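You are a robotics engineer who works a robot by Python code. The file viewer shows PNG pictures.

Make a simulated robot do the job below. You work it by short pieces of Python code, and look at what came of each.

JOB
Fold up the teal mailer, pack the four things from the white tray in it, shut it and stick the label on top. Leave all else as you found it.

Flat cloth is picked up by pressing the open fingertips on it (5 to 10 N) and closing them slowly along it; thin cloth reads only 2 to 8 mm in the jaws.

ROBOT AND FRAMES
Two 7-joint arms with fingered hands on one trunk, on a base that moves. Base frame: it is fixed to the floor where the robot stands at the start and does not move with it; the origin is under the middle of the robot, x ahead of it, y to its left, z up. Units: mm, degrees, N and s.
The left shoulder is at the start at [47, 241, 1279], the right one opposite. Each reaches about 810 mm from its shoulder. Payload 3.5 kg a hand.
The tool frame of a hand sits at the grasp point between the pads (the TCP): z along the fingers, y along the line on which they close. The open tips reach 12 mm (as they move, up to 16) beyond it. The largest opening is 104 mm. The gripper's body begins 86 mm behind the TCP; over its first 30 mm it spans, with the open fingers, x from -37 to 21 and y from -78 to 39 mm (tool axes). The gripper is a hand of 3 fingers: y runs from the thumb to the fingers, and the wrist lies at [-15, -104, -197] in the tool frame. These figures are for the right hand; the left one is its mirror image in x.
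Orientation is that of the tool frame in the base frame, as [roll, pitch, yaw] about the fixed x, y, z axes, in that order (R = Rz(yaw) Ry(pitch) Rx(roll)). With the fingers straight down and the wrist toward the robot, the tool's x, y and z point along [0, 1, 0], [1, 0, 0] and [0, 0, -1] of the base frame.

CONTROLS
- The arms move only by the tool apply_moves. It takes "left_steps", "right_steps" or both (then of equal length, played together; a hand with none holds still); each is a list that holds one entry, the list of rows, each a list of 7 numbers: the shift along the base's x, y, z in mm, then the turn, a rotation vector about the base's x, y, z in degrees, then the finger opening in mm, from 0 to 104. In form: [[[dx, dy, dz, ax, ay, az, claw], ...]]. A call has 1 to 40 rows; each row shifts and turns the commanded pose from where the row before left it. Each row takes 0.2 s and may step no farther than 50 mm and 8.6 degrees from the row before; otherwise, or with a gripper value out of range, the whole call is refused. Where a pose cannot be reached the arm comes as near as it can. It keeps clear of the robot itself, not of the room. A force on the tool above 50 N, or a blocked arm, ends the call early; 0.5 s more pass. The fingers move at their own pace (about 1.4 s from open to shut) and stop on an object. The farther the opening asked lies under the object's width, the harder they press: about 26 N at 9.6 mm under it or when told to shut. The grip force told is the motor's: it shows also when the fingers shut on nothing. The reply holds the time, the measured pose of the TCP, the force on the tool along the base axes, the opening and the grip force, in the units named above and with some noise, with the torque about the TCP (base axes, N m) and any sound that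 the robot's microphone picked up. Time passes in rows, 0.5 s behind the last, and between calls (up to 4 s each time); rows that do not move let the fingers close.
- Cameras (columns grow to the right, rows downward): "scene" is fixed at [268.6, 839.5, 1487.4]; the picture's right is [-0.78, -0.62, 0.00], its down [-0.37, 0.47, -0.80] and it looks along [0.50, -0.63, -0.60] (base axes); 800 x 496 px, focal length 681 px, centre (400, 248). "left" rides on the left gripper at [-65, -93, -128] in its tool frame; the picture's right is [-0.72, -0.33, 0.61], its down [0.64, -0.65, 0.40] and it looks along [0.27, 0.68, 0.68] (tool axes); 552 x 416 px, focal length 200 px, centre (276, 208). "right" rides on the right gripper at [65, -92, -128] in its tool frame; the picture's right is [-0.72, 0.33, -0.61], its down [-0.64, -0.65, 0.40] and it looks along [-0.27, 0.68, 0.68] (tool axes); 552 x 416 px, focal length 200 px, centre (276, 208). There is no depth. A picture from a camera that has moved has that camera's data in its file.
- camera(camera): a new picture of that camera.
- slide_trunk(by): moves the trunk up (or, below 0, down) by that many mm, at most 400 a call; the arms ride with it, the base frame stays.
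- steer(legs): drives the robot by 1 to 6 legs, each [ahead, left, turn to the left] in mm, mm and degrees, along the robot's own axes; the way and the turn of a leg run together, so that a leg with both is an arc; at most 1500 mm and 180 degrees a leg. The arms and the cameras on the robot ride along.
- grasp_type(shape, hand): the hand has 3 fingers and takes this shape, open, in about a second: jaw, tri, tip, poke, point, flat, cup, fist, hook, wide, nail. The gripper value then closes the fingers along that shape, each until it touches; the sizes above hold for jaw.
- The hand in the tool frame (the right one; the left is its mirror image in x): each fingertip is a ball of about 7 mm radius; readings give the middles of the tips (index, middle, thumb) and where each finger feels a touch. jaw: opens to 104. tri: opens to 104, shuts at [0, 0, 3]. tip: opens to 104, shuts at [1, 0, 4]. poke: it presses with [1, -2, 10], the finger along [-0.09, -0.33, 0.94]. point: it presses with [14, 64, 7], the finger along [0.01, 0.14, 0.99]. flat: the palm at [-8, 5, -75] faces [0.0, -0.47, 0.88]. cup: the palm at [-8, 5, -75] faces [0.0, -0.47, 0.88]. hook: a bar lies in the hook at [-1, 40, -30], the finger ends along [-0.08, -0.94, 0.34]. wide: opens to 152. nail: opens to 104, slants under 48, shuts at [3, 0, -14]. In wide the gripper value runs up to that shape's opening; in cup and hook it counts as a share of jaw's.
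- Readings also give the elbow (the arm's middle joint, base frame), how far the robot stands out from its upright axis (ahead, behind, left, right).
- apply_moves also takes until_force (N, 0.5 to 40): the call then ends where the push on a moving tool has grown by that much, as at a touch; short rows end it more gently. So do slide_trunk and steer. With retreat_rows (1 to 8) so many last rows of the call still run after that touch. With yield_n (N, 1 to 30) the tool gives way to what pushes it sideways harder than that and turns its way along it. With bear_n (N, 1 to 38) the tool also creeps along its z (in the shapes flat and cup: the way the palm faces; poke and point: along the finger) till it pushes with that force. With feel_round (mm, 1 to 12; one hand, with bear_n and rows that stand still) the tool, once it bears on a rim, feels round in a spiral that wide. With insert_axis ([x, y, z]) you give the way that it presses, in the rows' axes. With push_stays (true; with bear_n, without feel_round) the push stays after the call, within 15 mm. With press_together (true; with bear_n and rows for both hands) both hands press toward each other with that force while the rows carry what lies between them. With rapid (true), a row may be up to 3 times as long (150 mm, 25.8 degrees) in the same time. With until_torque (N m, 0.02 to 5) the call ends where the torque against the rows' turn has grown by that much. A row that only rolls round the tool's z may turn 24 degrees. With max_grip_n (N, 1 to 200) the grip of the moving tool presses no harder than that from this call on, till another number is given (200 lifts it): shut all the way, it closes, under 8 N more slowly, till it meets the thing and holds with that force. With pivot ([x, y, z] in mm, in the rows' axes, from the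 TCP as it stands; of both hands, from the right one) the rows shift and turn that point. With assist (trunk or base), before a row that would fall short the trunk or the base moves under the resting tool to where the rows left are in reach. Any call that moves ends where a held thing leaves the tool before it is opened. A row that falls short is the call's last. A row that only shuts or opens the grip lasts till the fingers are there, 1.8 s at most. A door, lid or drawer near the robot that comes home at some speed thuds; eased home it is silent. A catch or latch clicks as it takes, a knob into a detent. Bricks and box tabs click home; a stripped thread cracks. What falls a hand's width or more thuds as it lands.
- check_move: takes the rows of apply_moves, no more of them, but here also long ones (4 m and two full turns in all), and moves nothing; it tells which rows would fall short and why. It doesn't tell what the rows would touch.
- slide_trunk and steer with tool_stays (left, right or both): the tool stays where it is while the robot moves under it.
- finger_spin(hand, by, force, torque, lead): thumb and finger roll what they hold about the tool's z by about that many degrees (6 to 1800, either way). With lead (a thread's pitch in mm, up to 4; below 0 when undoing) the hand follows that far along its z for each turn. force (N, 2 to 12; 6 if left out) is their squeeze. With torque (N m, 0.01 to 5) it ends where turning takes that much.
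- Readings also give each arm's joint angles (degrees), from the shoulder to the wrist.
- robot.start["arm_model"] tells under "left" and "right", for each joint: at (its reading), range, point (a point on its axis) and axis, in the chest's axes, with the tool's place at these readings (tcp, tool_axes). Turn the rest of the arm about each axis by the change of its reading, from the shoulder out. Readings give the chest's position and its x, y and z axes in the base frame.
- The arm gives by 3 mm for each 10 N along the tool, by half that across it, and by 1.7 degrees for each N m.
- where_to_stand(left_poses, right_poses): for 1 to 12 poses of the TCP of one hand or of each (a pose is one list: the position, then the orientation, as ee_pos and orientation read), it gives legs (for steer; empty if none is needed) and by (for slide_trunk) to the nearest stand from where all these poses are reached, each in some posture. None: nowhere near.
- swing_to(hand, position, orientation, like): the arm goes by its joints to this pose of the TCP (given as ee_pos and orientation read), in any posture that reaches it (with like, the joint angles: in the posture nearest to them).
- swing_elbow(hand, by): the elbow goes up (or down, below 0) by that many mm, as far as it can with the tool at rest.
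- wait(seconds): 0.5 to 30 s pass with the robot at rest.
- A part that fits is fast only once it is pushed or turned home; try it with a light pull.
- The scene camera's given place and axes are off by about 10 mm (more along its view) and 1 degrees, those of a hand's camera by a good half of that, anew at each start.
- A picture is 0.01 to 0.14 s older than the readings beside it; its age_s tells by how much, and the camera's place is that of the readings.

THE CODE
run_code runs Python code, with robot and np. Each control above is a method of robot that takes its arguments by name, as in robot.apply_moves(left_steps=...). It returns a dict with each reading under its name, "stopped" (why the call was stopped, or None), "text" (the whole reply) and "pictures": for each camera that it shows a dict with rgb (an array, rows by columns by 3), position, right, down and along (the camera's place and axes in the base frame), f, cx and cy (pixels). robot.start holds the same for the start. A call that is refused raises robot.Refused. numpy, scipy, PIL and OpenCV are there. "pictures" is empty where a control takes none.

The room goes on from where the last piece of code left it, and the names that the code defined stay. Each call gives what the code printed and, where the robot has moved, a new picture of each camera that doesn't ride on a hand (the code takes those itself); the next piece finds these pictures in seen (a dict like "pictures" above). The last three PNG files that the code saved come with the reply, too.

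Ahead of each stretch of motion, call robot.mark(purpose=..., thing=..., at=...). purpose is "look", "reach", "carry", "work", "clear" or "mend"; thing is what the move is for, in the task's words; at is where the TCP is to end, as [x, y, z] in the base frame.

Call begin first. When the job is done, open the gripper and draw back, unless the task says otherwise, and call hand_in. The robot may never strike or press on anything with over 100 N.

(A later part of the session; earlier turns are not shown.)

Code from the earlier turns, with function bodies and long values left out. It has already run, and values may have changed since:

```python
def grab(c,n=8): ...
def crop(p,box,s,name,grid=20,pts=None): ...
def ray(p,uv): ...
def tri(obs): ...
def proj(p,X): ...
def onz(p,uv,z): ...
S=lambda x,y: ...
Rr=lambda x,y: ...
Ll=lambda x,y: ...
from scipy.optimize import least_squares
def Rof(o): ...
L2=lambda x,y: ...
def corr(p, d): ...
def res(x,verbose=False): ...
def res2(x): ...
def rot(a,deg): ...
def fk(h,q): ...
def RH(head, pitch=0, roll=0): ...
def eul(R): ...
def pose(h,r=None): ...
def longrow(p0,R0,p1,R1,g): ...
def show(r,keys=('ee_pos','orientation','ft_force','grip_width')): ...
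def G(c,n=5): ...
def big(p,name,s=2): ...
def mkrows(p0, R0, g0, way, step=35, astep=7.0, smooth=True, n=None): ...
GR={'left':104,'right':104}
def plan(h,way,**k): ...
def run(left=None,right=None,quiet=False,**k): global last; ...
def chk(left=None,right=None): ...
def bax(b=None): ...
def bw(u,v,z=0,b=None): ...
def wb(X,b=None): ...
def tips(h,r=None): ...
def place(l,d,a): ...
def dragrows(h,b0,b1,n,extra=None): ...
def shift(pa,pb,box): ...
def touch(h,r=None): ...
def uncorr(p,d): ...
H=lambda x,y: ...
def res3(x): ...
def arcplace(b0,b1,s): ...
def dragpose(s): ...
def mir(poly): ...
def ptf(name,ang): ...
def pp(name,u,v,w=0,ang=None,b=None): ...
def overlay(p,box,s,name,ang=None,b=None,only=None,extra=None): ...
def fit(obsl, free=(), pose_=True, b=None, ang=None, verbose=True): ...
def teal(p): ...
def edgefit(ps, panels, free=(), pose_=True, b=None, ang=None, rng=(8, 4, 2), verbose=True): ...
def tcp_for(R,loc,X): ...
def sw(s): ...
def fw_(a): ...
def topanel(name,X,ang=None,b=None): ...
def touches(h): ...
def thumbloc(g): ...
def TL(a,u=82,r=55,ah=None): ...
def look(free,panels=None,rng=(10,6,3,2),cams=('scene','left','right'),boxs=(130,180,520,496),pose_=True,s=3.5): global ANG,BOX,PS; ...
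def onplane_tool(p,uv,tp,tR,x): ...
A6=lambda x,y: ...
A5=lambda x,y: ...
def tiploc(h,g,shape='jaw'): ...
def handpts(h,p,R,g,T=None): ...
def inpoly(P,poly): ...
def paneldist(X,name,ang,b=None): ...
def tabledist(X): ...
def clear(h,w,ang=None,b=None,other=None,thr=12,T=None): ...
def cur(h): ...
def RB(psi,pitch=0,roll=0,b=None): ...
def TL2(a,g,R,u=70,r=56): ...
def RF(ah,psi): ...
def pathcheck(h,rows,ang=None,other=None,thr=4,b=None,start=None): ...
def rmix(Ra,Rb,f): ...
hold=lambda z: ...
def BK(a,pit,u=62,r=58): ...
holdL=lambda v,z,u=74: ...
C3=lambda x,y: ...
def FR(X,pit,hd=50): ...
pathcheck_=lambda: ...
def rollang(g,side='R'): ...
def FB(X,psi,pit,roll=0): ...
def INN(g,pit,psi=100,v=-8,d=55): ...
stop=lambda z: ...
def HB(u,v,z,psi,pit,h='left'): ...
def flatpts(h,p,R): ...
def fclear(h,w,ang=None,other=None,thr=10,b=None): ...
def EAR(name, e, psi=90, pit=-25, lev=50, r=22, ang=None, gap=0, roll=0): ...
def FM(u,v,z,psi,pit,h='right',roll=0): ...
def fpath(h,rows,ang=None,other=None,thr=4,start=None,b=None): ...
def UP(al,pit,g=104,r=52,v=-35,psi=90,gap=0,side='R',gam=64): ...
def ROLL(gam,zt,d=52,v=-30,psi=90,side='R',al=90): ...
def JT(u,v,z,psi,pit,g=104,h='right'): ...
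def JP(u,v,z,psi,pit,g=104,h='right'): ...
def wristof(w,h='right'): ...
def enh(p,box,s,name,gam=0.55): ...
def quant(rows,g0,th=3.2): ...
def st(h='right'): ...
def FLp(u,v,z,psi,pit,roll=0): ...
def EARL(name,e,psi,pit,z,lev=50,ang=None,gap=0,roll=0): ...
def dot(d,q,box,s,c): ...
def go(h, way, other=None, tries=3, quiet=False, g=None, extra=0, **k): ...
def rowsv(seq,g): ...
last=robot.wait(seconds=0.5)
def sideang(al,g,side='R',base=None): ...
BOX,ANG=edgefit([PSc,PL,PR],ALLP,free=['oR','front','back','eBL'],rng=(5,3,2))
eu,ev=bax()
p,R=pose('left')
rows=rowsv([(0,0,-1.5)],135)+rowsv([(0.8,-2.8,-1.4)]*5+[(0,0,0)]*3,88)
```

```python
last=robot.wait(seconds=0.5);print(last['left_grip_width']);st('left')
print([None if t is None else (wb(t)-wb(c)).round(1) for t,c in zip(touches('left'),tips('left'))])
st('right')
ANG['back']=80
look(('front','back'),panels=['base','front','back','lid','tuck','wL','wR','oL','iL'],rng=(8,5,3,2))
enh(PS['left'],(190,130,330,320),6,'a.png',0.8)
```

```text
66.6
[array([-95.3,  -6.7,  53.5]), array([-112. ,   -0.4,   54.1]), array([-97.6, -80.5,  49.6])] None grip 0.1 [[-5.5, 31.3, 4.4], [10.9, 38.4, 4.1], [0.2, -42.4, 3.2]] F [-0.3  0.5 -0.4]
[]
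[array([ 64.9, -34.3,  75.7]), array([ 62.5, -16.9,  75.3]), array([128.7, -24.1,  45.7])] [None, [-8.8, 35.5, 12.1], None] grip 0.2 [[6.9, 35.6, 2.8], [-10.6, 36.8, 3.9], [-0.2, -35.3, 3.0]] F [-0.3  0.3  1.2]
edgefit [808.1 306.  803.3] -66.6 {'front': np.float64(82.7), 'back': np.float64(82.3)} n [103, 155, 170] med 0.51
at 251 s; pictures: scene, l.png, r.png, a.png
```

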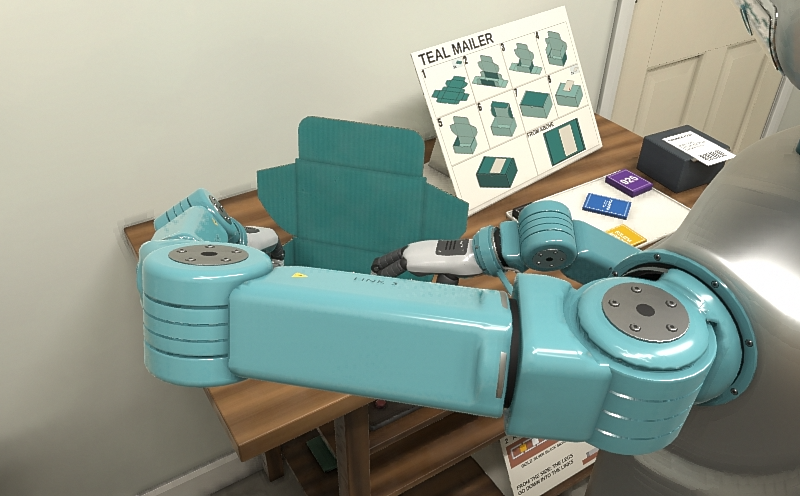

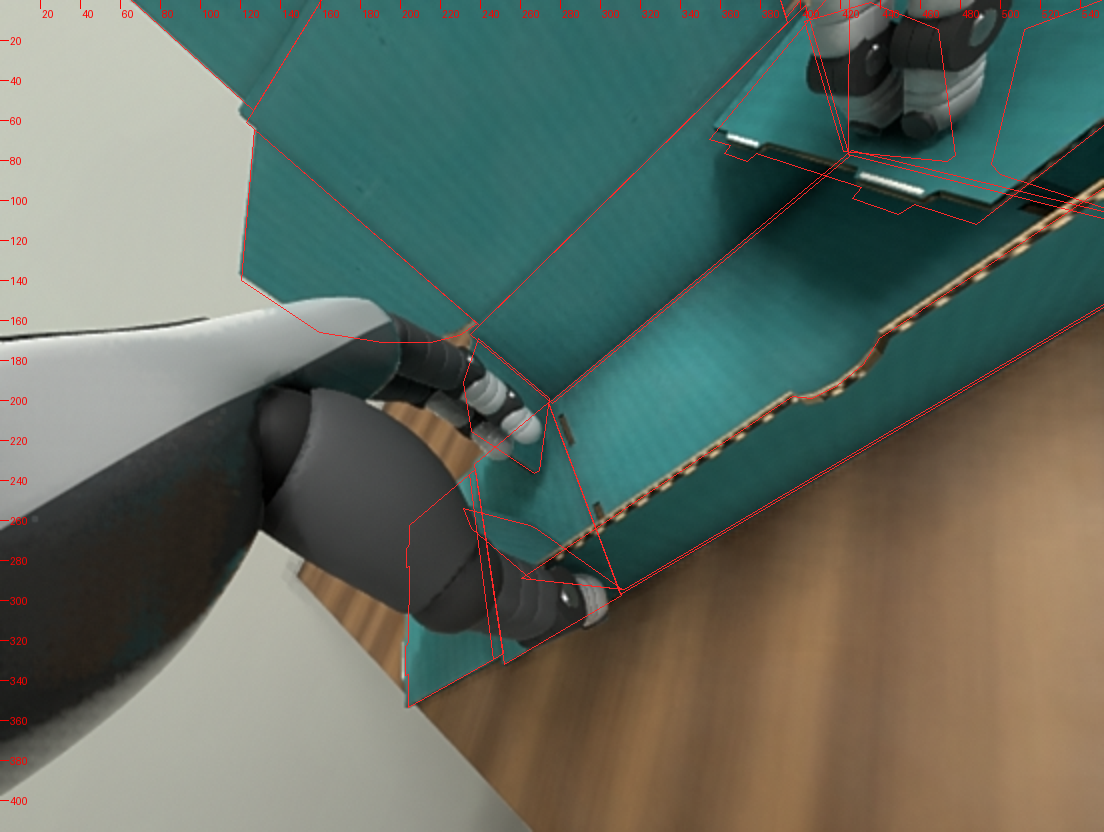

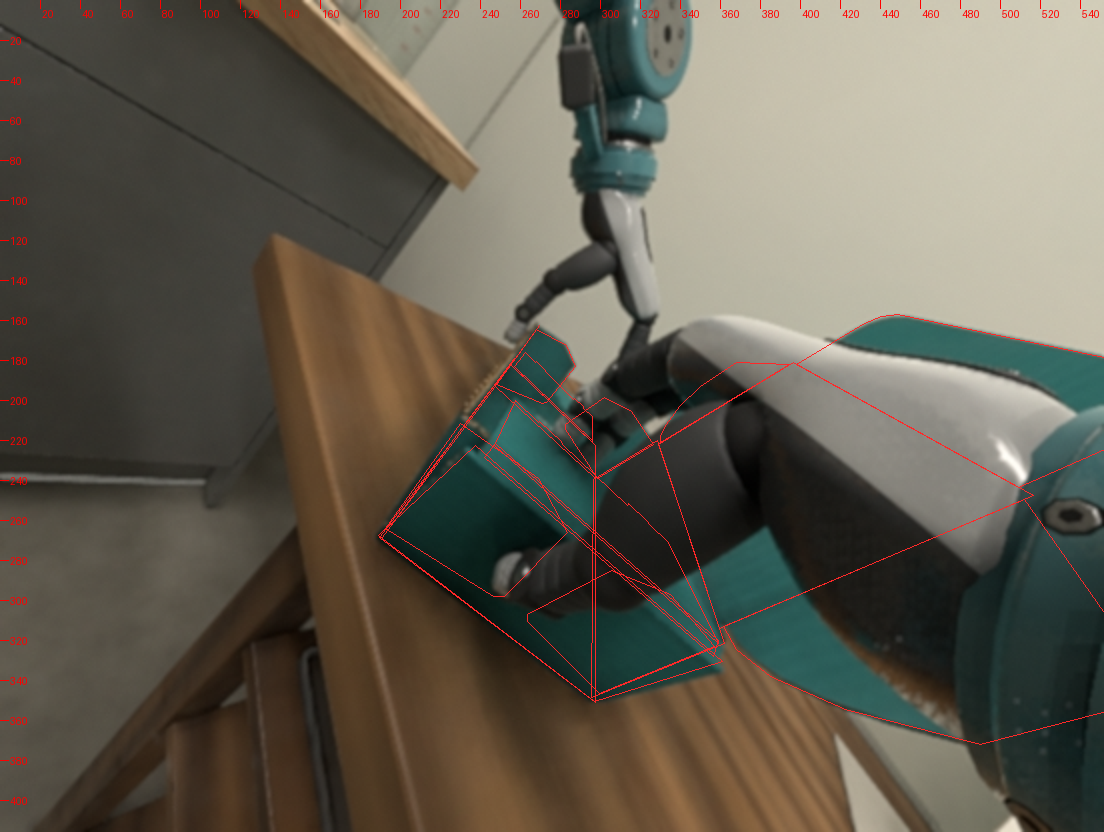

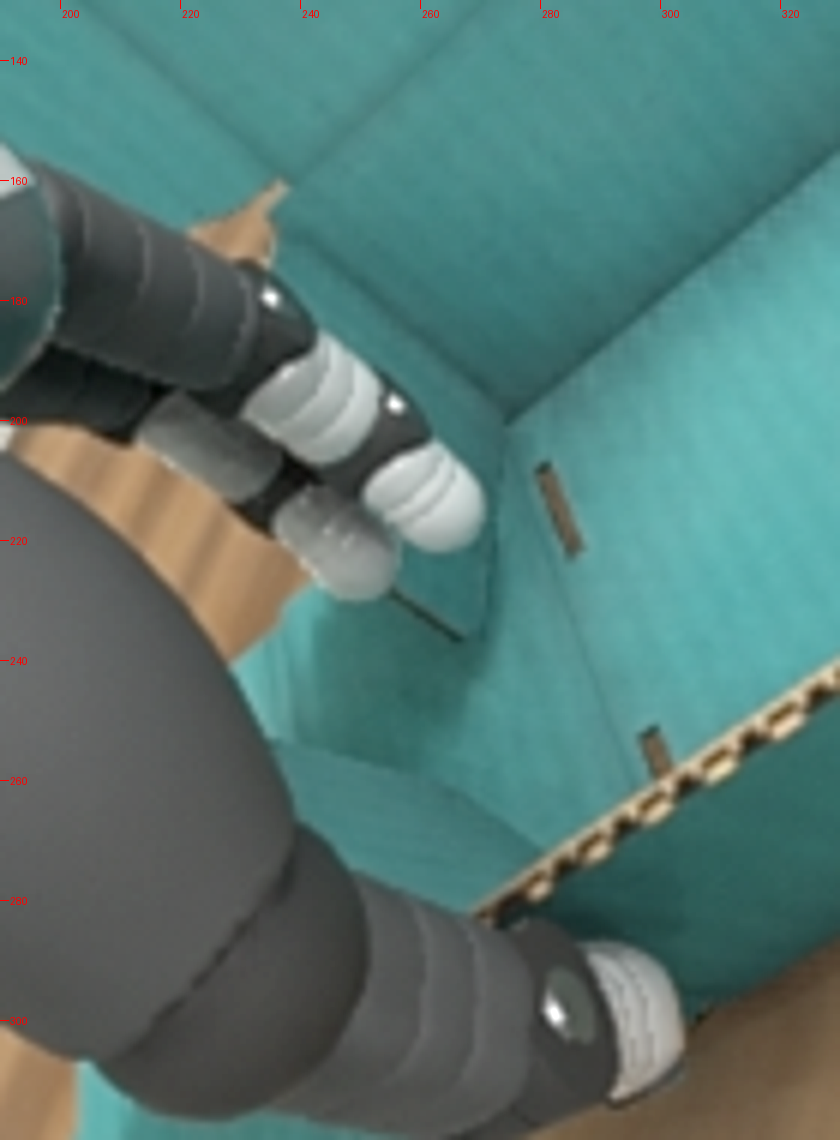

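```python
L=PS['left']
for e in (60,65,70,75,80):
    a=dict(ANG);a['eBL']=e
    print(e,proj(L,np.array([pp('eBL',-166.7,74,0,ang=a),pp('eBL',-166.7,100,0,ang=a),pp('eBL',-105.3,134.8,0,ang=a),pp('eBL',-105.3,71,0,ang=a)])).round(1).tolist())
print(proj(L,np.array(tips('left'))).round(1))
enh(L,(330,0,552,150),5,'a.png',0.8)
enh(PS['right'],(170,140,400,370),5,'r.png',0.6)
enh(L,(230,150,310,250),10,'l.png',0.8)
```

```text
60 [[260.9, 239.0], [244.7, 228.5], [239.2, 169.3], [274.7, 199.3]]
65 [[264.1, 238.2], [247.8, 227.4], [239.2, 169.2], [274.7, 199.2]]
70 [[267.4, 237.0], [251.1, 226.0], [239.2, 169.2], [274.7, 199.2]]
75 [[270.8, 235.4], [254.5, 224.2], [239.2, 169.1], [274.7, 199.1]]
80 [[274.4, 233.4], [258.1, 221.9], [239.2, 169.1], [274.7, 199.1]]
[[267.1 219.4]
 [252.5 225. ]
 [293.7 301. ]]
at 251 s; pictures: a.png, r.png, l.png
```

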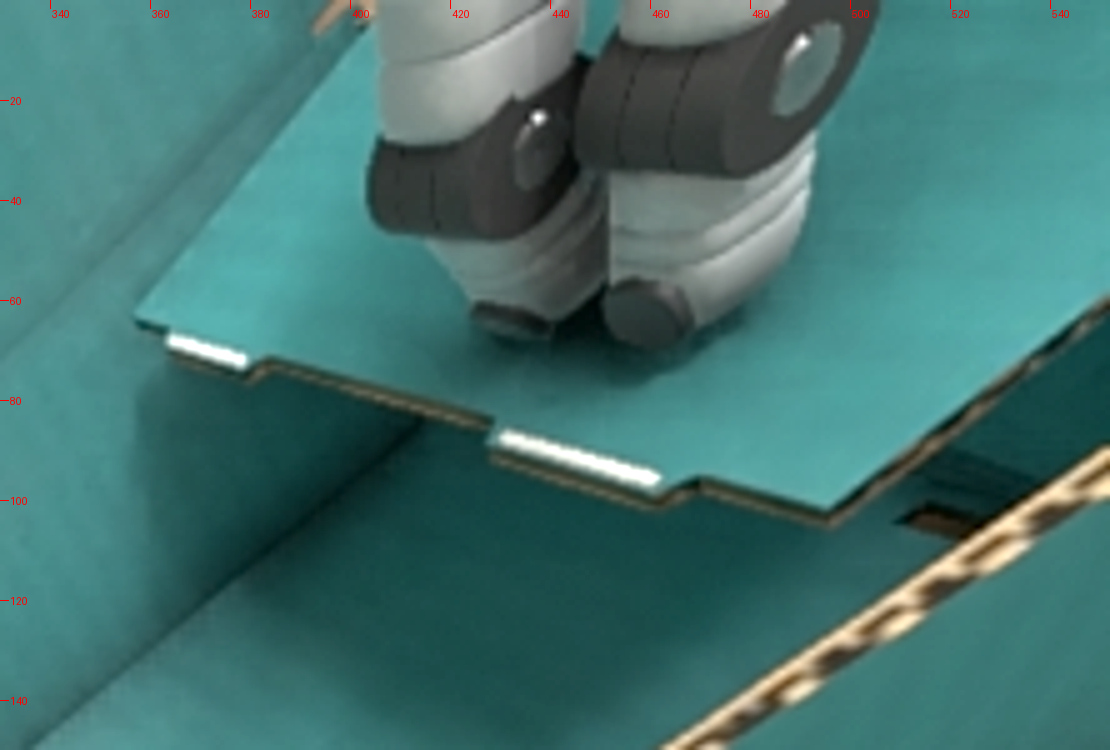

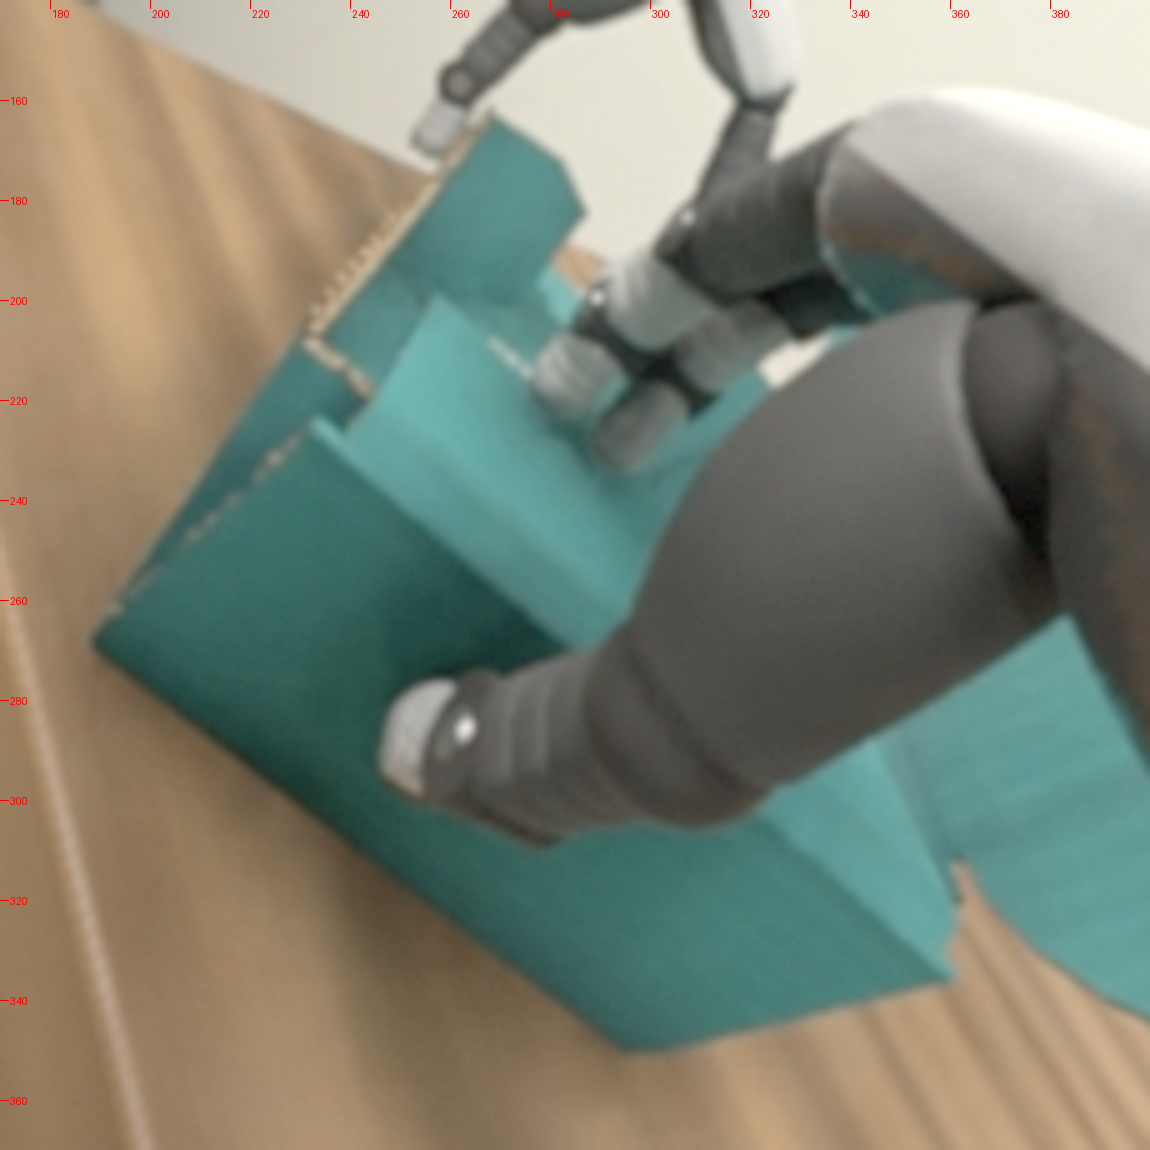

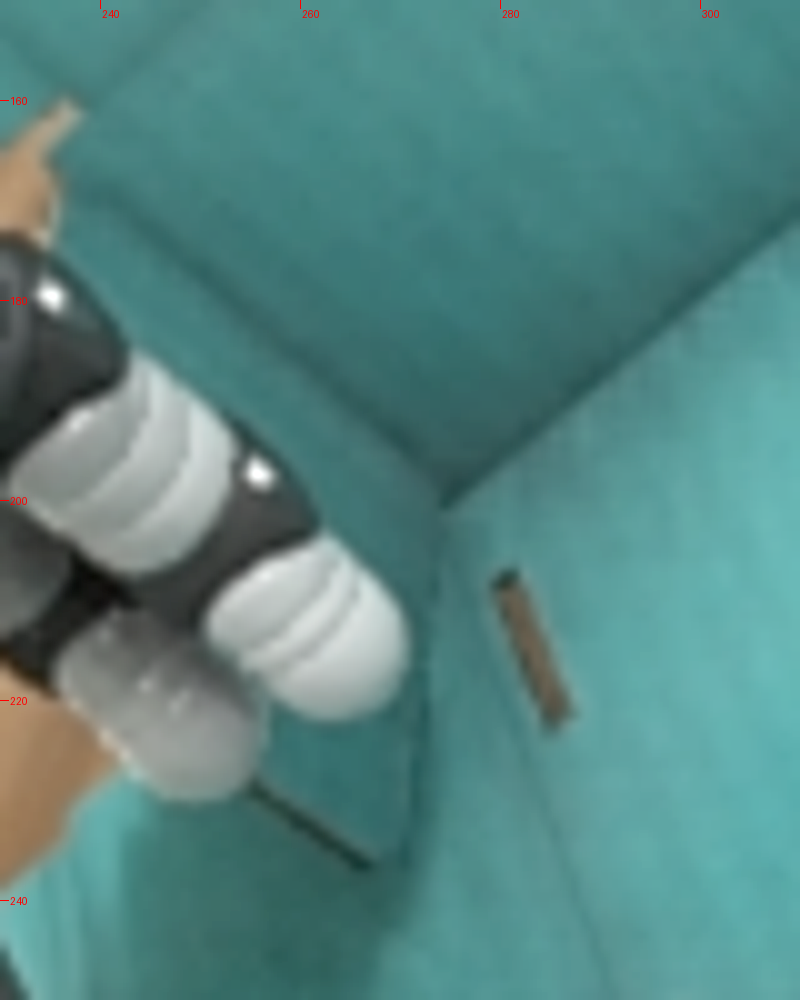

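```python
ANG['eBL']=70;eu,ev=bax()[:2]
E=wb(pp('eBL',-105.3-16,134.8,-1.25));print(E.round(1))
p,R=pose('left');print(eul(R),eul(RB(2,4)))
R1=RB(2,4);loc=[11.4,77.4,-6.6]
def MT(u,v,z): return tcp_for(R1,loc,bw(u,v,z))
way=[(p-7*ev+[0,0,14],R,68),(p-6*ev+[0,0,28],R,80),(MT(E[0]+0.6,E[1]-6,E[2]+19),R1,135),(MT(E[0]+0.6,E[1],E[2]+14),R1,140)]
for w in way: print(wb(w[0]).round(1),clear('left',w,thr=6))
print(wb(p))
```

```text
[-110.8   61.2   68. ]
[176.1, 0.5, 26.9] [176.0, 0.0, 25.4]
[-98.8 -48.3  69.7] front/thumb:4
[-98.8 -47.3  83.7] 
[-96.1 -21.1  75. ] 
[-96.1 -15.1  70. ] 
[-98.77556513 -41.32966146  55.7       ]
at 251 s; pictures: none, as the robot has not moved
```

```python
way+=[(MT(E[0]+0.6,E[1],E[2]+8),R1,140),(MT(E[0]+0.6,E[1],E[2]+5),R1,140)]
robot.mark(purpose='mend',thing='teal mailer (finger back on the back-left ear)',at=list(map(float,way[-1][0])))
rows=quant(plan('left',way[:4],step=13),68)
rows[-1][6]=140.
rows+=rowsv([(0,0,-3),(0,0,-3),(0,0,-1.7),(0,0,-1.3),(0,0,0),(0,0,0)],140)
print(np.round(rows,1))
run(left=rows,quiet=True,max_grip_n=6);print(last['stopped']);st('left')
print([None if t is None else (wb(t)-wb(c)).round(1) for t,c in zip(touches('left'),tips('left'))])
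PL=G('left',2);enh(PL,(190,130,300,270),7,'l.png',0.8)
```

```text
[[ -2.5   5.7   9.6   0.    0.    0.   68. ]
 [ -0.2   0.6  11.9   0.    0.    0.   73.2]
 [  0.6  -1.5   6.4   0.   -0.1  -0.2  85.8]
 [  2.8  -9.3  -2.6   0.1  -0.2  -0.6 107.4]
 [  3.9 -12.2  -4.6   0.1  -0.2  -0.6 128.9]
 [  3.4  -8.2  -6.4   0.   -0.1  -0.2 140. ]
 [  0.   -0.   -3.    0.    0.    0.  140. ]
 [  0.   -0.   -3.    0.    0.    0.  140. ]
 [  0.   -0.   -1.7   0.    0.    0.  140. ]
 [  0.   -0.   -1.3   0.    0.    0.  140. ]
 [  0.   -0.    0.    0.    0.    0.  140. ]
 [  0.   -0.    0.    0.    0.    0.  140. ]]
stopped in row 1 (left hand): the held thing left the tool; the commanded pose is now the measured one
[array([-94.7,  -0.1,  54.7]), array([-112.1,   -0.2,   54.6]), array([-96.3, -83. ,  50.1])] [None, None, [0.1, -34.7, 1.9]] grip 0.0 [[-6.5, 40.8, 4.1], [10.9, 41.7, 4.0], [0.2, -42.0, 2.9]] F [ 0.2 -0.8  0. ]
[None, None, array([-0.4,  7.2,  1.5])]
at 251 s; pictures: scene, l.png
```

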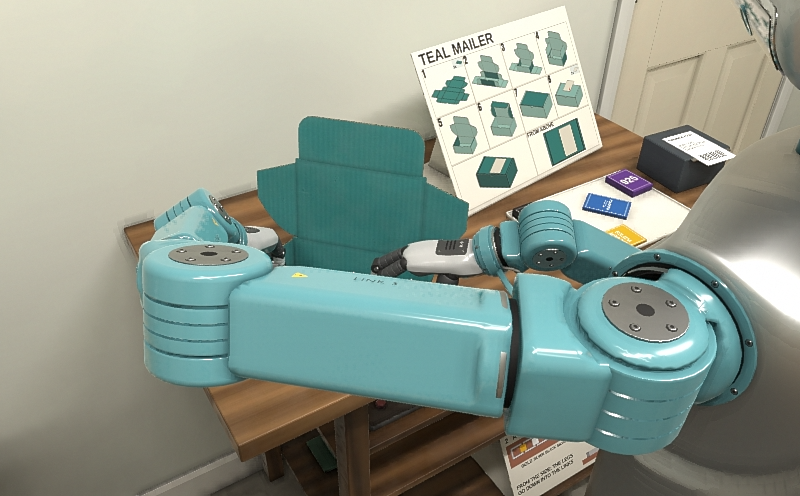

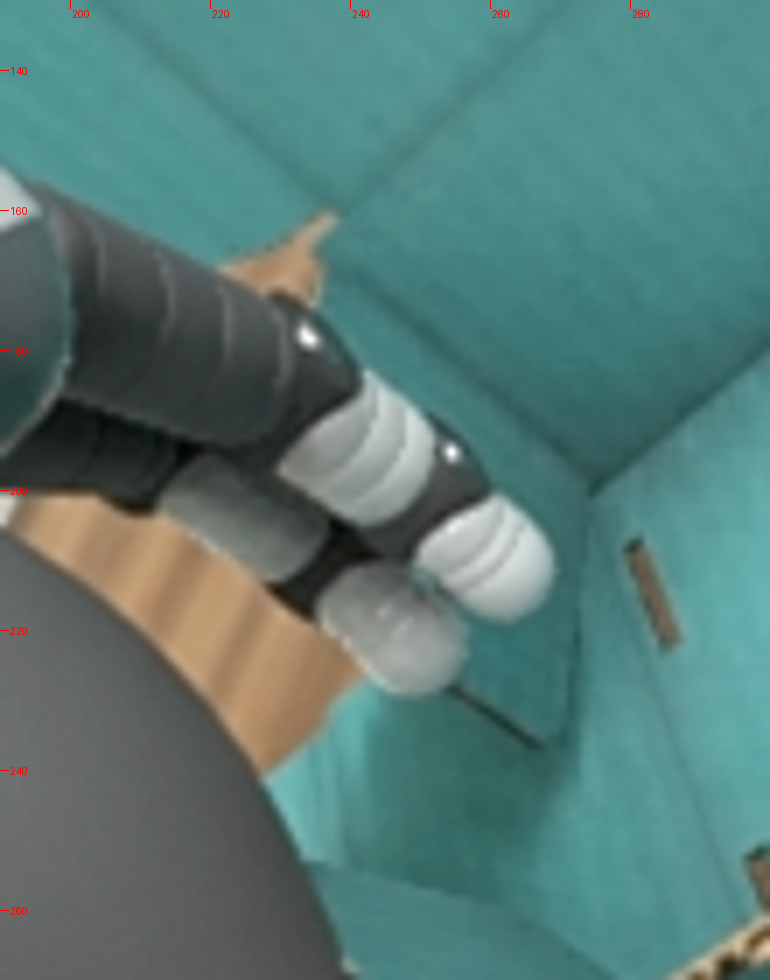

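```python
p,R=pose('left');GR['left']=68.
w2=[(p-7*ev+[0,0,14],R,68),(p-6*ev+[0,0,28],R,80)]
r1=plan('left',w2,n=2);r1[0][6]=72.;r1[1][6]=100.
r2=mkrows(w2[-1][0],R,140,way[2:4],n=5)
for r in r2: r[6]=140.
rows=r1+r2+rowsv([(0,0,-3),(0,0,-3),(0,0,-1.7),(0,0,-1.3),(0,0,0),(0,0,0)],140)
run(left=rows,quiet=True,max_grip_n=6);print(last['stopped']);st('left')
print([None if t is None else (wb(t)-wb(c)).round(1) for t,c in zip(touches('left'),tips('left'))])
PL=G('left',2);enh(PL,(190,130,300,270),7,'l.png',0.8)
```

```text
None
[array([-92.7,  61. ,  76.8]), array([-109.6,   61.4,   76.6]), array([-93.9, -94.1,  66.2])] [None, [7.7, 79.4, -1.2], None] grip 0.1 [[-5.9, 76.3, -8.4], [11.0, 77.3, -8.1], [1.0, -79.0, -9.7]] F [0.1 0.6 2.3]
[None, array([ 3.2,  2.7, -6.7]), None]
at 254 s; pictures: scene, l.png
```

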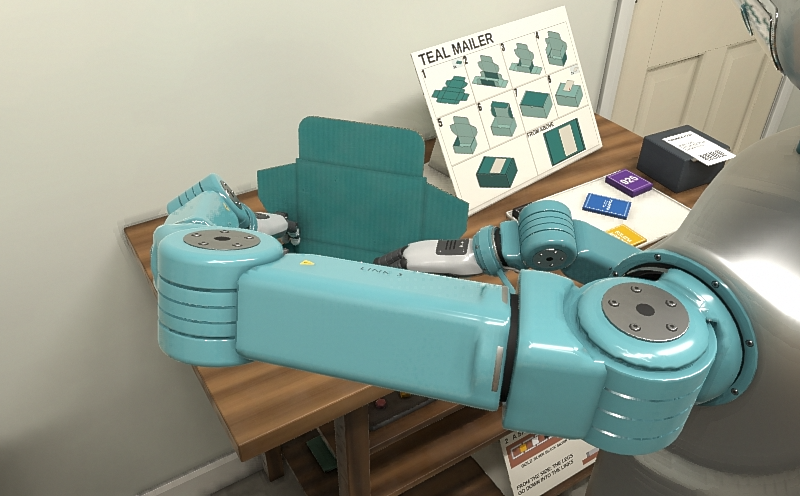

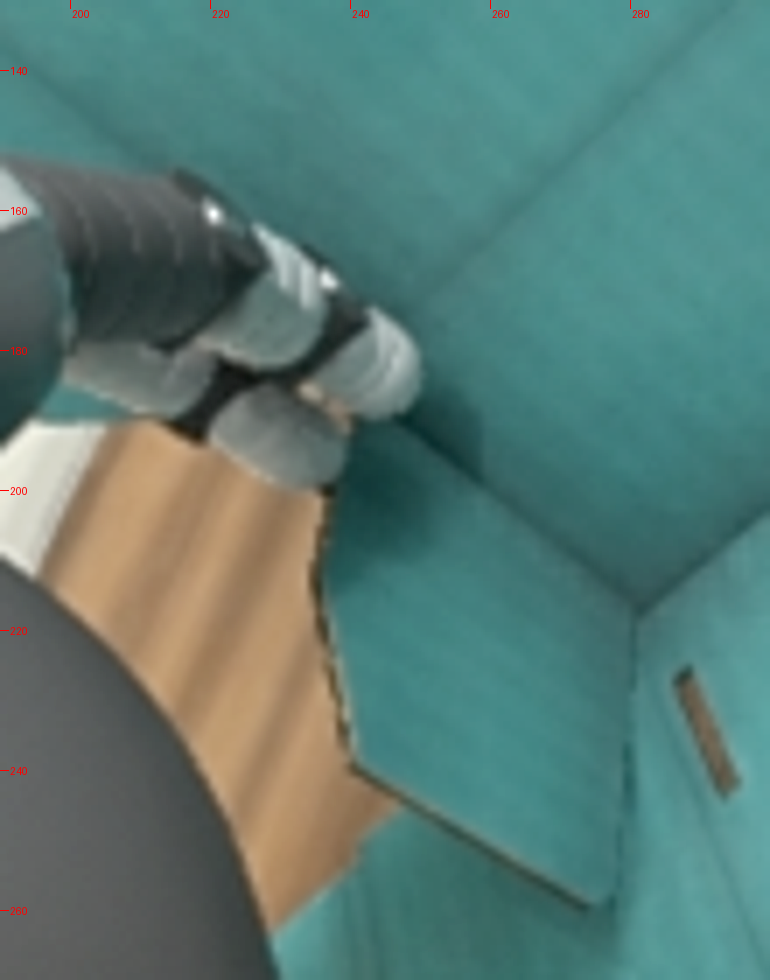

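```python
L=PS['left'];Rr=PS['right']
obs=[(L,'iR',(258,60.7),(357.5,63.5)),(L,'iR',(258,-60.7),(495,101.5)),(Rr,'oR',(181.3,-67.5),(232.5,223.5)),(Rr,'oR',(181.3,67.5),(361,335)),(Rr,'iR',(258,-60.7),(257,199))]
def res(x):
    a=dict(ANG);a['oR']=x[0];a['sR']=x[1]*0.54;a['iR']=x[1]*0.46
    return np.concatenate([proj(p_,pp(k,u,v,-2.5,ang=a))-np.array(q) for p_,k,(u,v),q in obs])
s=least_squares(res,[80,105]);print(s.x,s.fun.round(1))
ANG['oR']=s.x[0];ANG['sR']=s.x[1]*.54;ANG['iR']=s.x[1]*.46
for X in tips('right'): print([ (k,topanel(k,X[None],ANG,None)[0].round(1)) for k in ('oR','iR')])
A0=dict(ANG);A0['front']=90;A0['back']=90
print(wb(pose('right')[0]),eul(pose('right')[1]))
for gam,zt,d in [(100,46,52),(110,46,52),(125,44,52),(140,40,52),(155,35,52),(168,30,52),(178,28,50)]:
    w,a,pit=ROLL(gam,zt,d,v=-24,al=88)
    print(gam,wb(w[0]).round(1),round(w[2],1),round(pit,1),clear('right',w,ang=a,thr=3))
```

```text
[ 77.99269987 109.3300517 ] [-1.6  0.4 -0.6  1.1  2.1  3.8  1.3  2.5  2.3  0.2]
[('oR', array([174.4, -34.8,  55.8])), ('iR', array([239.9, -34.8,  -8.4]))]
[('oR', array([173.1, -17.2,  57.3])), ('iR', array([241.7, -17.2,  -7.7]))]
[('oR', array([158.5, -23.5, -12.7])), ('iR', array([180.5, -23.5,  29.2]))]
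[ 98.55651555 -25.72998412  63.7       ] [155.3, 0.1, 117.1]
100 [ 86.2 -24.   63.7] 60.1 28.1 oR/thumb:0 iR/index:0+middle:-0
110 [ 86.  -24.   59.1] 56.0 21.1 oR/thumb:0 iR/index:0+middle:-0
125 [ 87.2 -24.   51.3] 49.5 11.9 oR/thumb:0 iR/index:0+middle:-0
140 [ 90.2 -24.   43.1] 41.5 4.6 oR/thumb:0 iR/index:0+middle:-0
155 [ 94.6 -24.   35.4] 31.6 -1.4 oR/thumb:0 iR/index:0+middle:-0
168 [ 99.5 -24.   29.6] 21.3 -4.5 oR/thumb:0 iR/index:0+middle:-0
178 [104.  -24.   28.2] 12.2 -3.4 oR/thumb:0 iR/index:0+middle:-0
at 254 s; pictures: none, as the robot has not moved
```

```python
p,R=pose('left')
robot.mark(purpose='work',thing='teal mailer (hold front and back walls upright)',at=list(map(float,p+4*eu-8*ev+[0,0,-6])))
rows=rowsv([(1.5,0,-1)],140)+rowsv([(0.7,-2,-1.3)]*4+[(0,0,0)]*6,86)
run(left=rows,quiet=True,max_grip_n=6);print(last['stopped'],last['left_grip_width']);st('left')
print([None if t is None else (wb(t)-wb(c)).round(1) for t,c in zip(touches('left'),tips('left'))])
st('right')
```

```text
None 111.4
[array([-89.7,  25.4,  66.8]), array([-108.1,   49.1,   75. ]), array([-89.9, -86.2,  60.9])] [None, [7.5, 73.4, 5.6], None] grip 6.3 [[-5.5, 45.1, 4.8], [11.9, 70.3, -0.2], [-0.4, -66.3, -2.5]] F [-0.3  0.8 15.7]
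[None, array([ 4.2,  4. , -5.4]), None]
[array([ 64.3, -34.2,  76.7]), array([ 61.7, -16.7,  75.9]), array([128. , -23. ,  46.9])] None grip 0.1 [[6.9, 35.6, 2.8], [-10.8, 36.5, 4.2], [-0.2, -35.3, 3.0]] F [1.4 0.2 0. ]
at 257 s; pictures: scene
```

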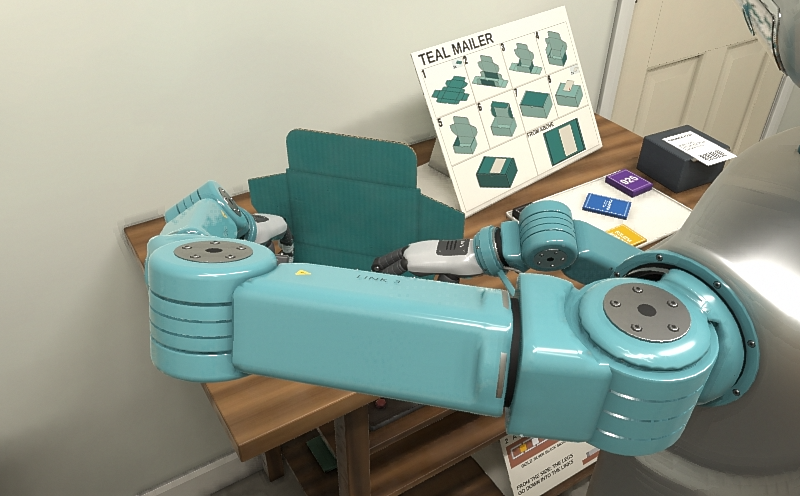

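```python
last=robot.wait(seconds=0.5);print(last['left_grip_width']);st('left')
print([None if t is None else (wb(t)-wb(c)).round(1) for t,c in zip(touches('left'),tips('left'))])
PL=G('left',1);a=dict(ANG);a['back']=91;a['front']=83;a['eBL']=75;overlay(PL,(100,0,552,340),2.5,'l.png',ang=a)
```

```text
109.4
[array([-90. ,  23.5,  67.3]), array([-107.6,   49. ,   74.7]), array([-90.1, -86.1,  62.1])] [None, [8.0, 73.6, 7.0], [0.5, -56.7, -8.4]] grip 6.0 [[-5.5, 43.4, 4.2], [11.1, 70.4, 0.2], [-0.5, -65.9, -3.7]] F [-0.1 -0.5 15.7]
[None, array([ 2.8,  4.1, -6.4]), array([-1.3,  8.5,  5.8])]
at 258 s; pictures: scene, l.png
```

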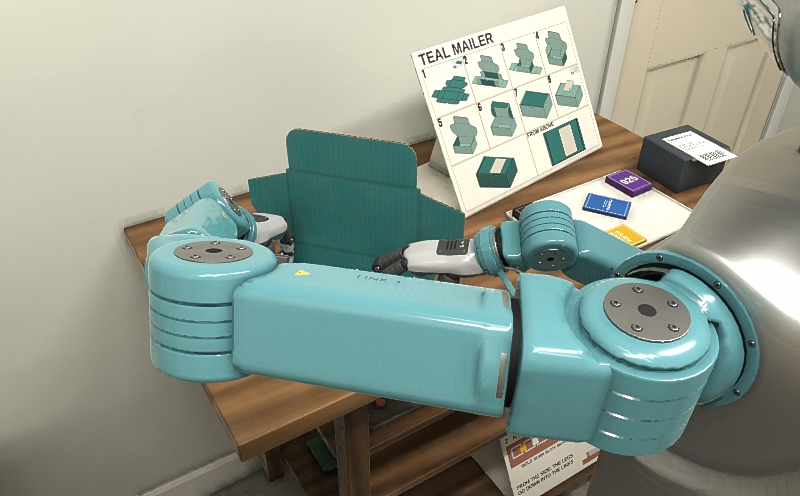

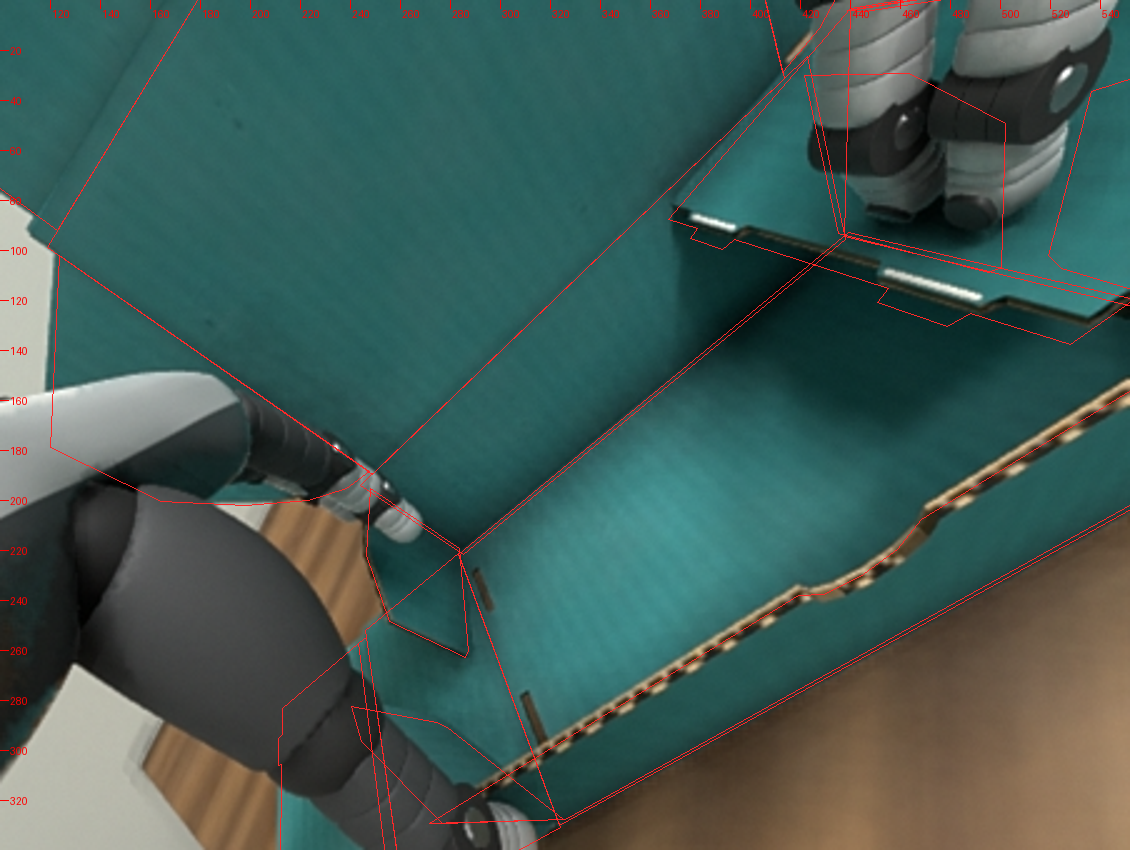

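```python
ANG['back']=88;ANG['front']=86;ANG['eBL']=75
W=[ROLL(g_,zt,d,v=-24,al=al)[0] for g_,zt,d,al in [(110,46,52,84),(125,44,52,88),(140,40,52,88.5),(155,35,52,89),(168,30,52,89.5)]]
robot.mark(purpose='work',thing='teal mailer (right inner wall down)',at=list(map(float,W[-1][0])))
rr=quant(plan('right',W[:3],n=7),GR['right']);rr[-1][6]=W[2][2]
ll=rowsv([(0,1.5,0)]*3,86)
print(np.round(rr,1))
run(left=ll,right=rr,quiet=True);print(last['stopped'],last.get('sound'));st('left');st('right')
def Fm(h): return np.linalg.norm(last[h+'_ft_force'])
if not last['stopped'] and Fm('right')<10 and Fm('left')>8:
    rr=quant(plan('right',W[3:],n=6),GR['right']);rr[-1][6]=W[-1][2]
    run(right=rr,quiet=True);print(last['stopped']);st('left');st('right')
print(last['text'])
PL=G('left',1);PR=G('right',1);enh(PL,(0,0,552,416),2,'l.png',0.8);enh(PR,(0,0,552,416),2,'r.png',0.8)
```

```text
[[ 6.8  1.7 -4.2  0.2 -0.2 -3.5 57.5]
 [ 1.4  0.6 -2.8 -1.3  3.1 -0.2 57.5]
 [ 0.9  0.4 -2.2 -1.4  3.2  0.  52.6]
 [ 0.5  0.2 -2.2 -1.4  3.2  0.  52.6]
 [ 0.1  0.  -2.8 -1.4  3.2  0.  48.7]
 [-0.8 -0.3 -3.6 -1.4  3.2 -0.  45.1]
 [-1.5 -0.7 -4.1 -1.4  3.2  0.  41.5]]
None None
[array([-88.8,  21.5,  67.7]), array([-108.3,   49.4,   74. ]), array([-90.7, -77.8,  60.3])] [None, [8.8, 70.5, 7.5], [-0.7, -55.9, -1.1]] grip 6.4 [[-6.4, 36.7, 3.8], [11.9, 65.9, 1.3], [-0.1, -62.6, -0.8]] F [-1.7 -1.  16.9]
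[array([ 57.9, -30. ,  49.9]), array([ 55.5, -13.2,  51.3]), array([121.9, -23.1,  44.4])] [[8.0, 30.8, 10.0], [-10.6, 32.6, 11.7], [-0.4, -27.0, 3.6]] grip 4.9 [[6.6, 30.7, 3.7], [-10.2, 33.3, 2.6], [-0.5, -33.5, 2.9]] F [-2.   0.3 12. ]
time_s: 259.3
left_ee_pos: [887.7, 357.5, 870.4]
left_orientation: [173.0, -0.8, 26.0]
left_ft_force: [1.2, 1.6, 16.9]
left_ft_torque: [-1.05, -0.66, 0.07]
left_grip_width: 103.7
left_grip_force: 6.4
left_shape: wide
left_fingertips: [[-6.4, 36.7, 3.8], [11.9, 65.9, 1.3], [-0.1, -62.6, -0.8]]
left_touch: [-, [8.8, 70.5, 7.5], [-0.7, -55.9, -1.1]]
left_joint angles: [102.0, 44.7, -112.5, 73.8, -52.0, 32.2, 135.6]
left_elbow: [626.6, 629.3, 1146.9]
right_ee_pos: [717.2, 292.3, 853.9]
right_orientation: [174.4, 0.2, 113.2]
right_ft_force: [2.0, 0.5, 12.0]
right_ft_torque: [0.14, -0.43, -0.02]
right_grip_width: 50.7
right_grip_force: 4.9
right_shape: jaw
right_fingertips: [[6.6, 30.7, 3.7], [-10.2, 33.3, 2.6], [-0.5, -33.5, 2.9]]
right_touch: [[8.0, 30.8, 10.0], [-10.6, 32.6, 11.7], [-0.4, -27.0, 3.6]]
right_joint angles: [51.3, -4.1, -58.9, 95.6, 13.7, -81.3, 31.4]
right_elbow: [462.3, 19.4, 935.0]
left joints allow a turn about the tool's z of: [40.0, -20.0]
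right joints allow a turn about the tool's z of: [40.0, -110.0]
trunk travel left (down, up): [-244.0, 510.0]
robot x, y, heading: [218.1, 272.3, -12.9]
stands out: [696.0, 240.0, 505.0, 301.0]
chest position: [279.6, 260.7, 1150.1]
chest axes: [[0.9602, -0.2184, -0.1739], [0.2218, 0.9751, 0.0004], [0.1695, -0.039, 0.9848]]
at 259 s; pictures: scene, l.png, r.png
```

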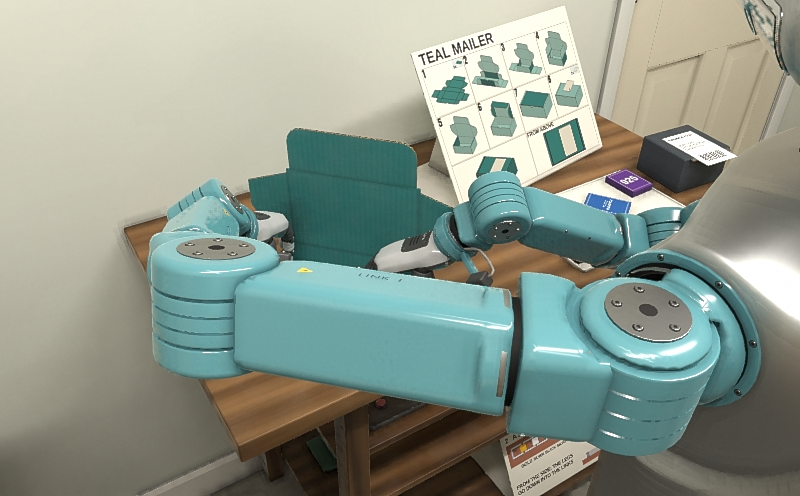

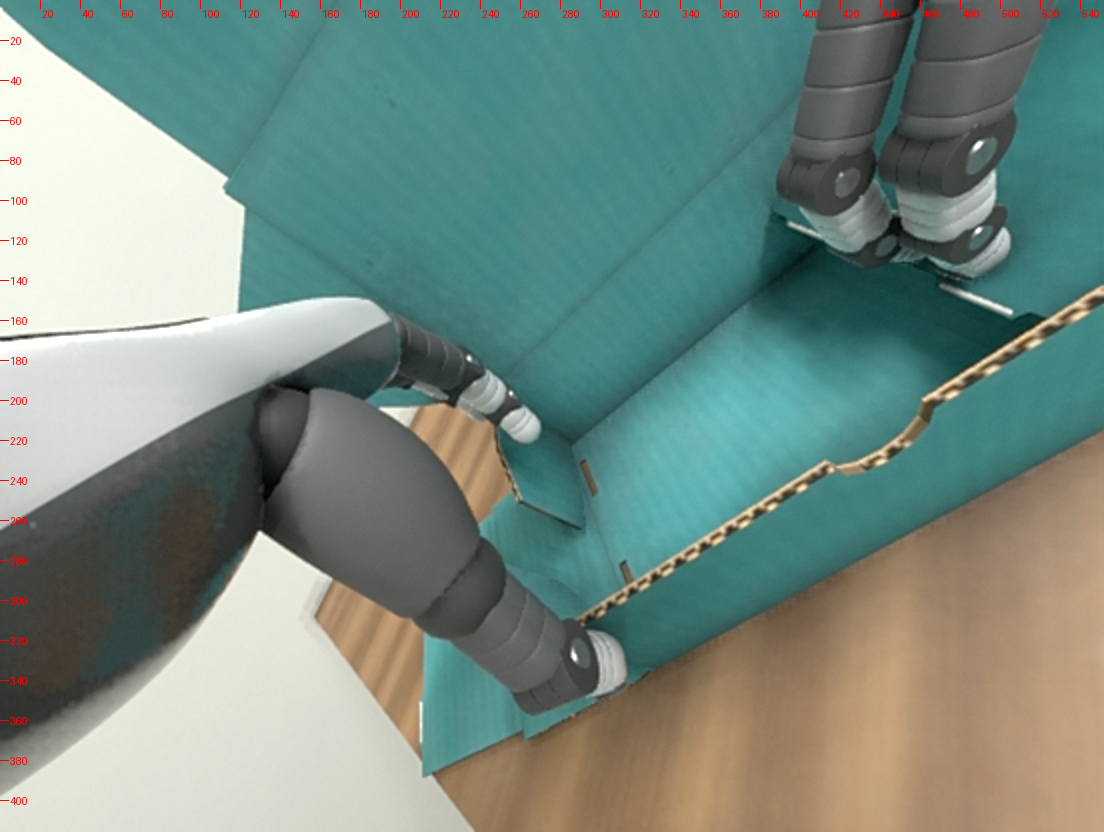

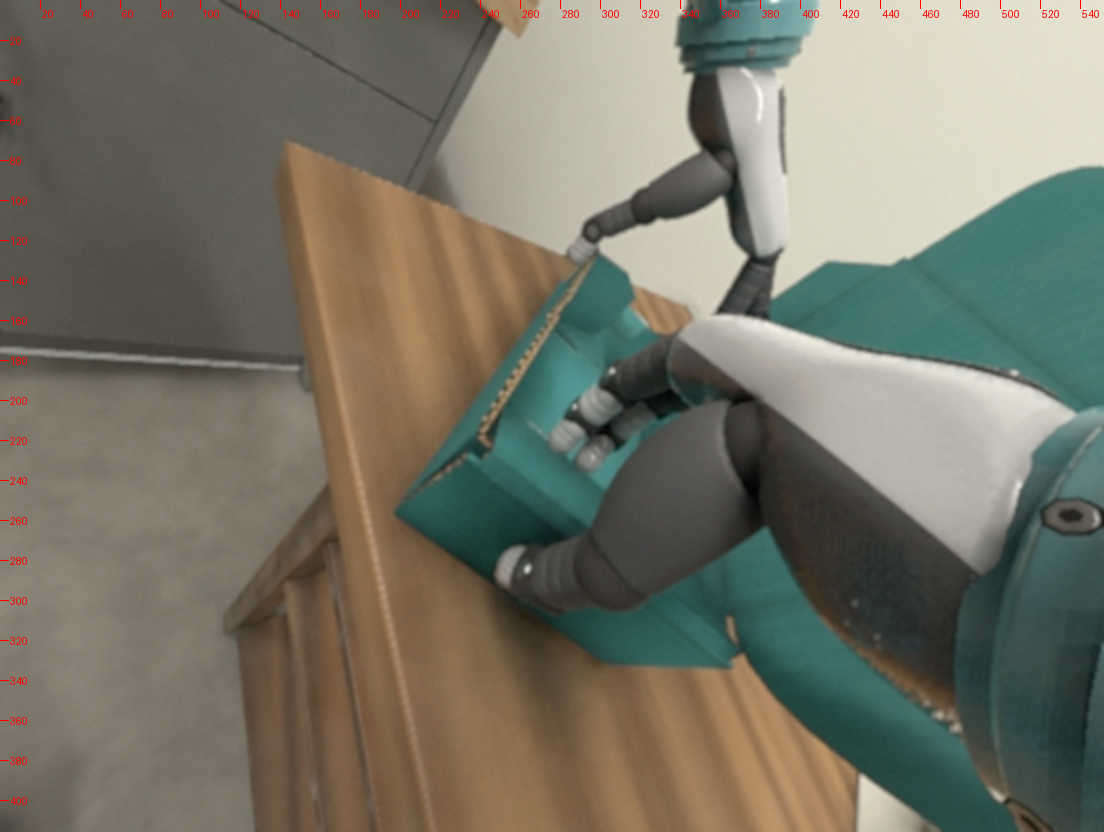

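```python
ANG.update(oR=82,sR=70,iR=62,front=89,back=91,eBL=80)
look(('front','back'),panels=['base','front','back','lid','tuck','wL','wR','oL','iL'],rng=(6,4,3,2))
eu,ev=bax()[:2];st('right');st('left')
overlay(PS['right'],(180,110,400,350),4.5,'r.png');enh(PS['right'],(180,110,400,350),4.5,'a.png',0.6)
```

```text
edgefit [808.1 305.7 803.3] -66.66 {'front': np.float64(88.3), 'back': np.float64(91.9)} n [85, 158, 186] med 0.75
[array([ 57.9, -30.2,  49.9]), array([ 55.4, -13.4,  51.3]), array([121.8, -23.3,  44.4])] [[8.0, 30.8, 10.0], [-10.6, 32.6, 11.7], [-0.4, -27.0, 3.6]] grip 4.9 [[6.6, 30.7, 3.7], [-10.2, 33.3, 2.6], [-0.5, -33.5, 2.9]] F [-2.   0.3 12. ]
[array([-88.9,  21.1,  67.7]), array([-108.4,   48.9,   74. ]), array([-90.7, -78.2,  60.3])] [None, [8.8, 70.5, 7.5], [-0.7, -55.9, -1.1]] grip 6.4 [[-6.4, 36.7, 3.8], [11.9, 65.9, 1.3], [-0.1, -62.6, -0.8]] F [-1.7 -1.  16.9]
at 259 s; pictures: l.png, r.png, a.png
```

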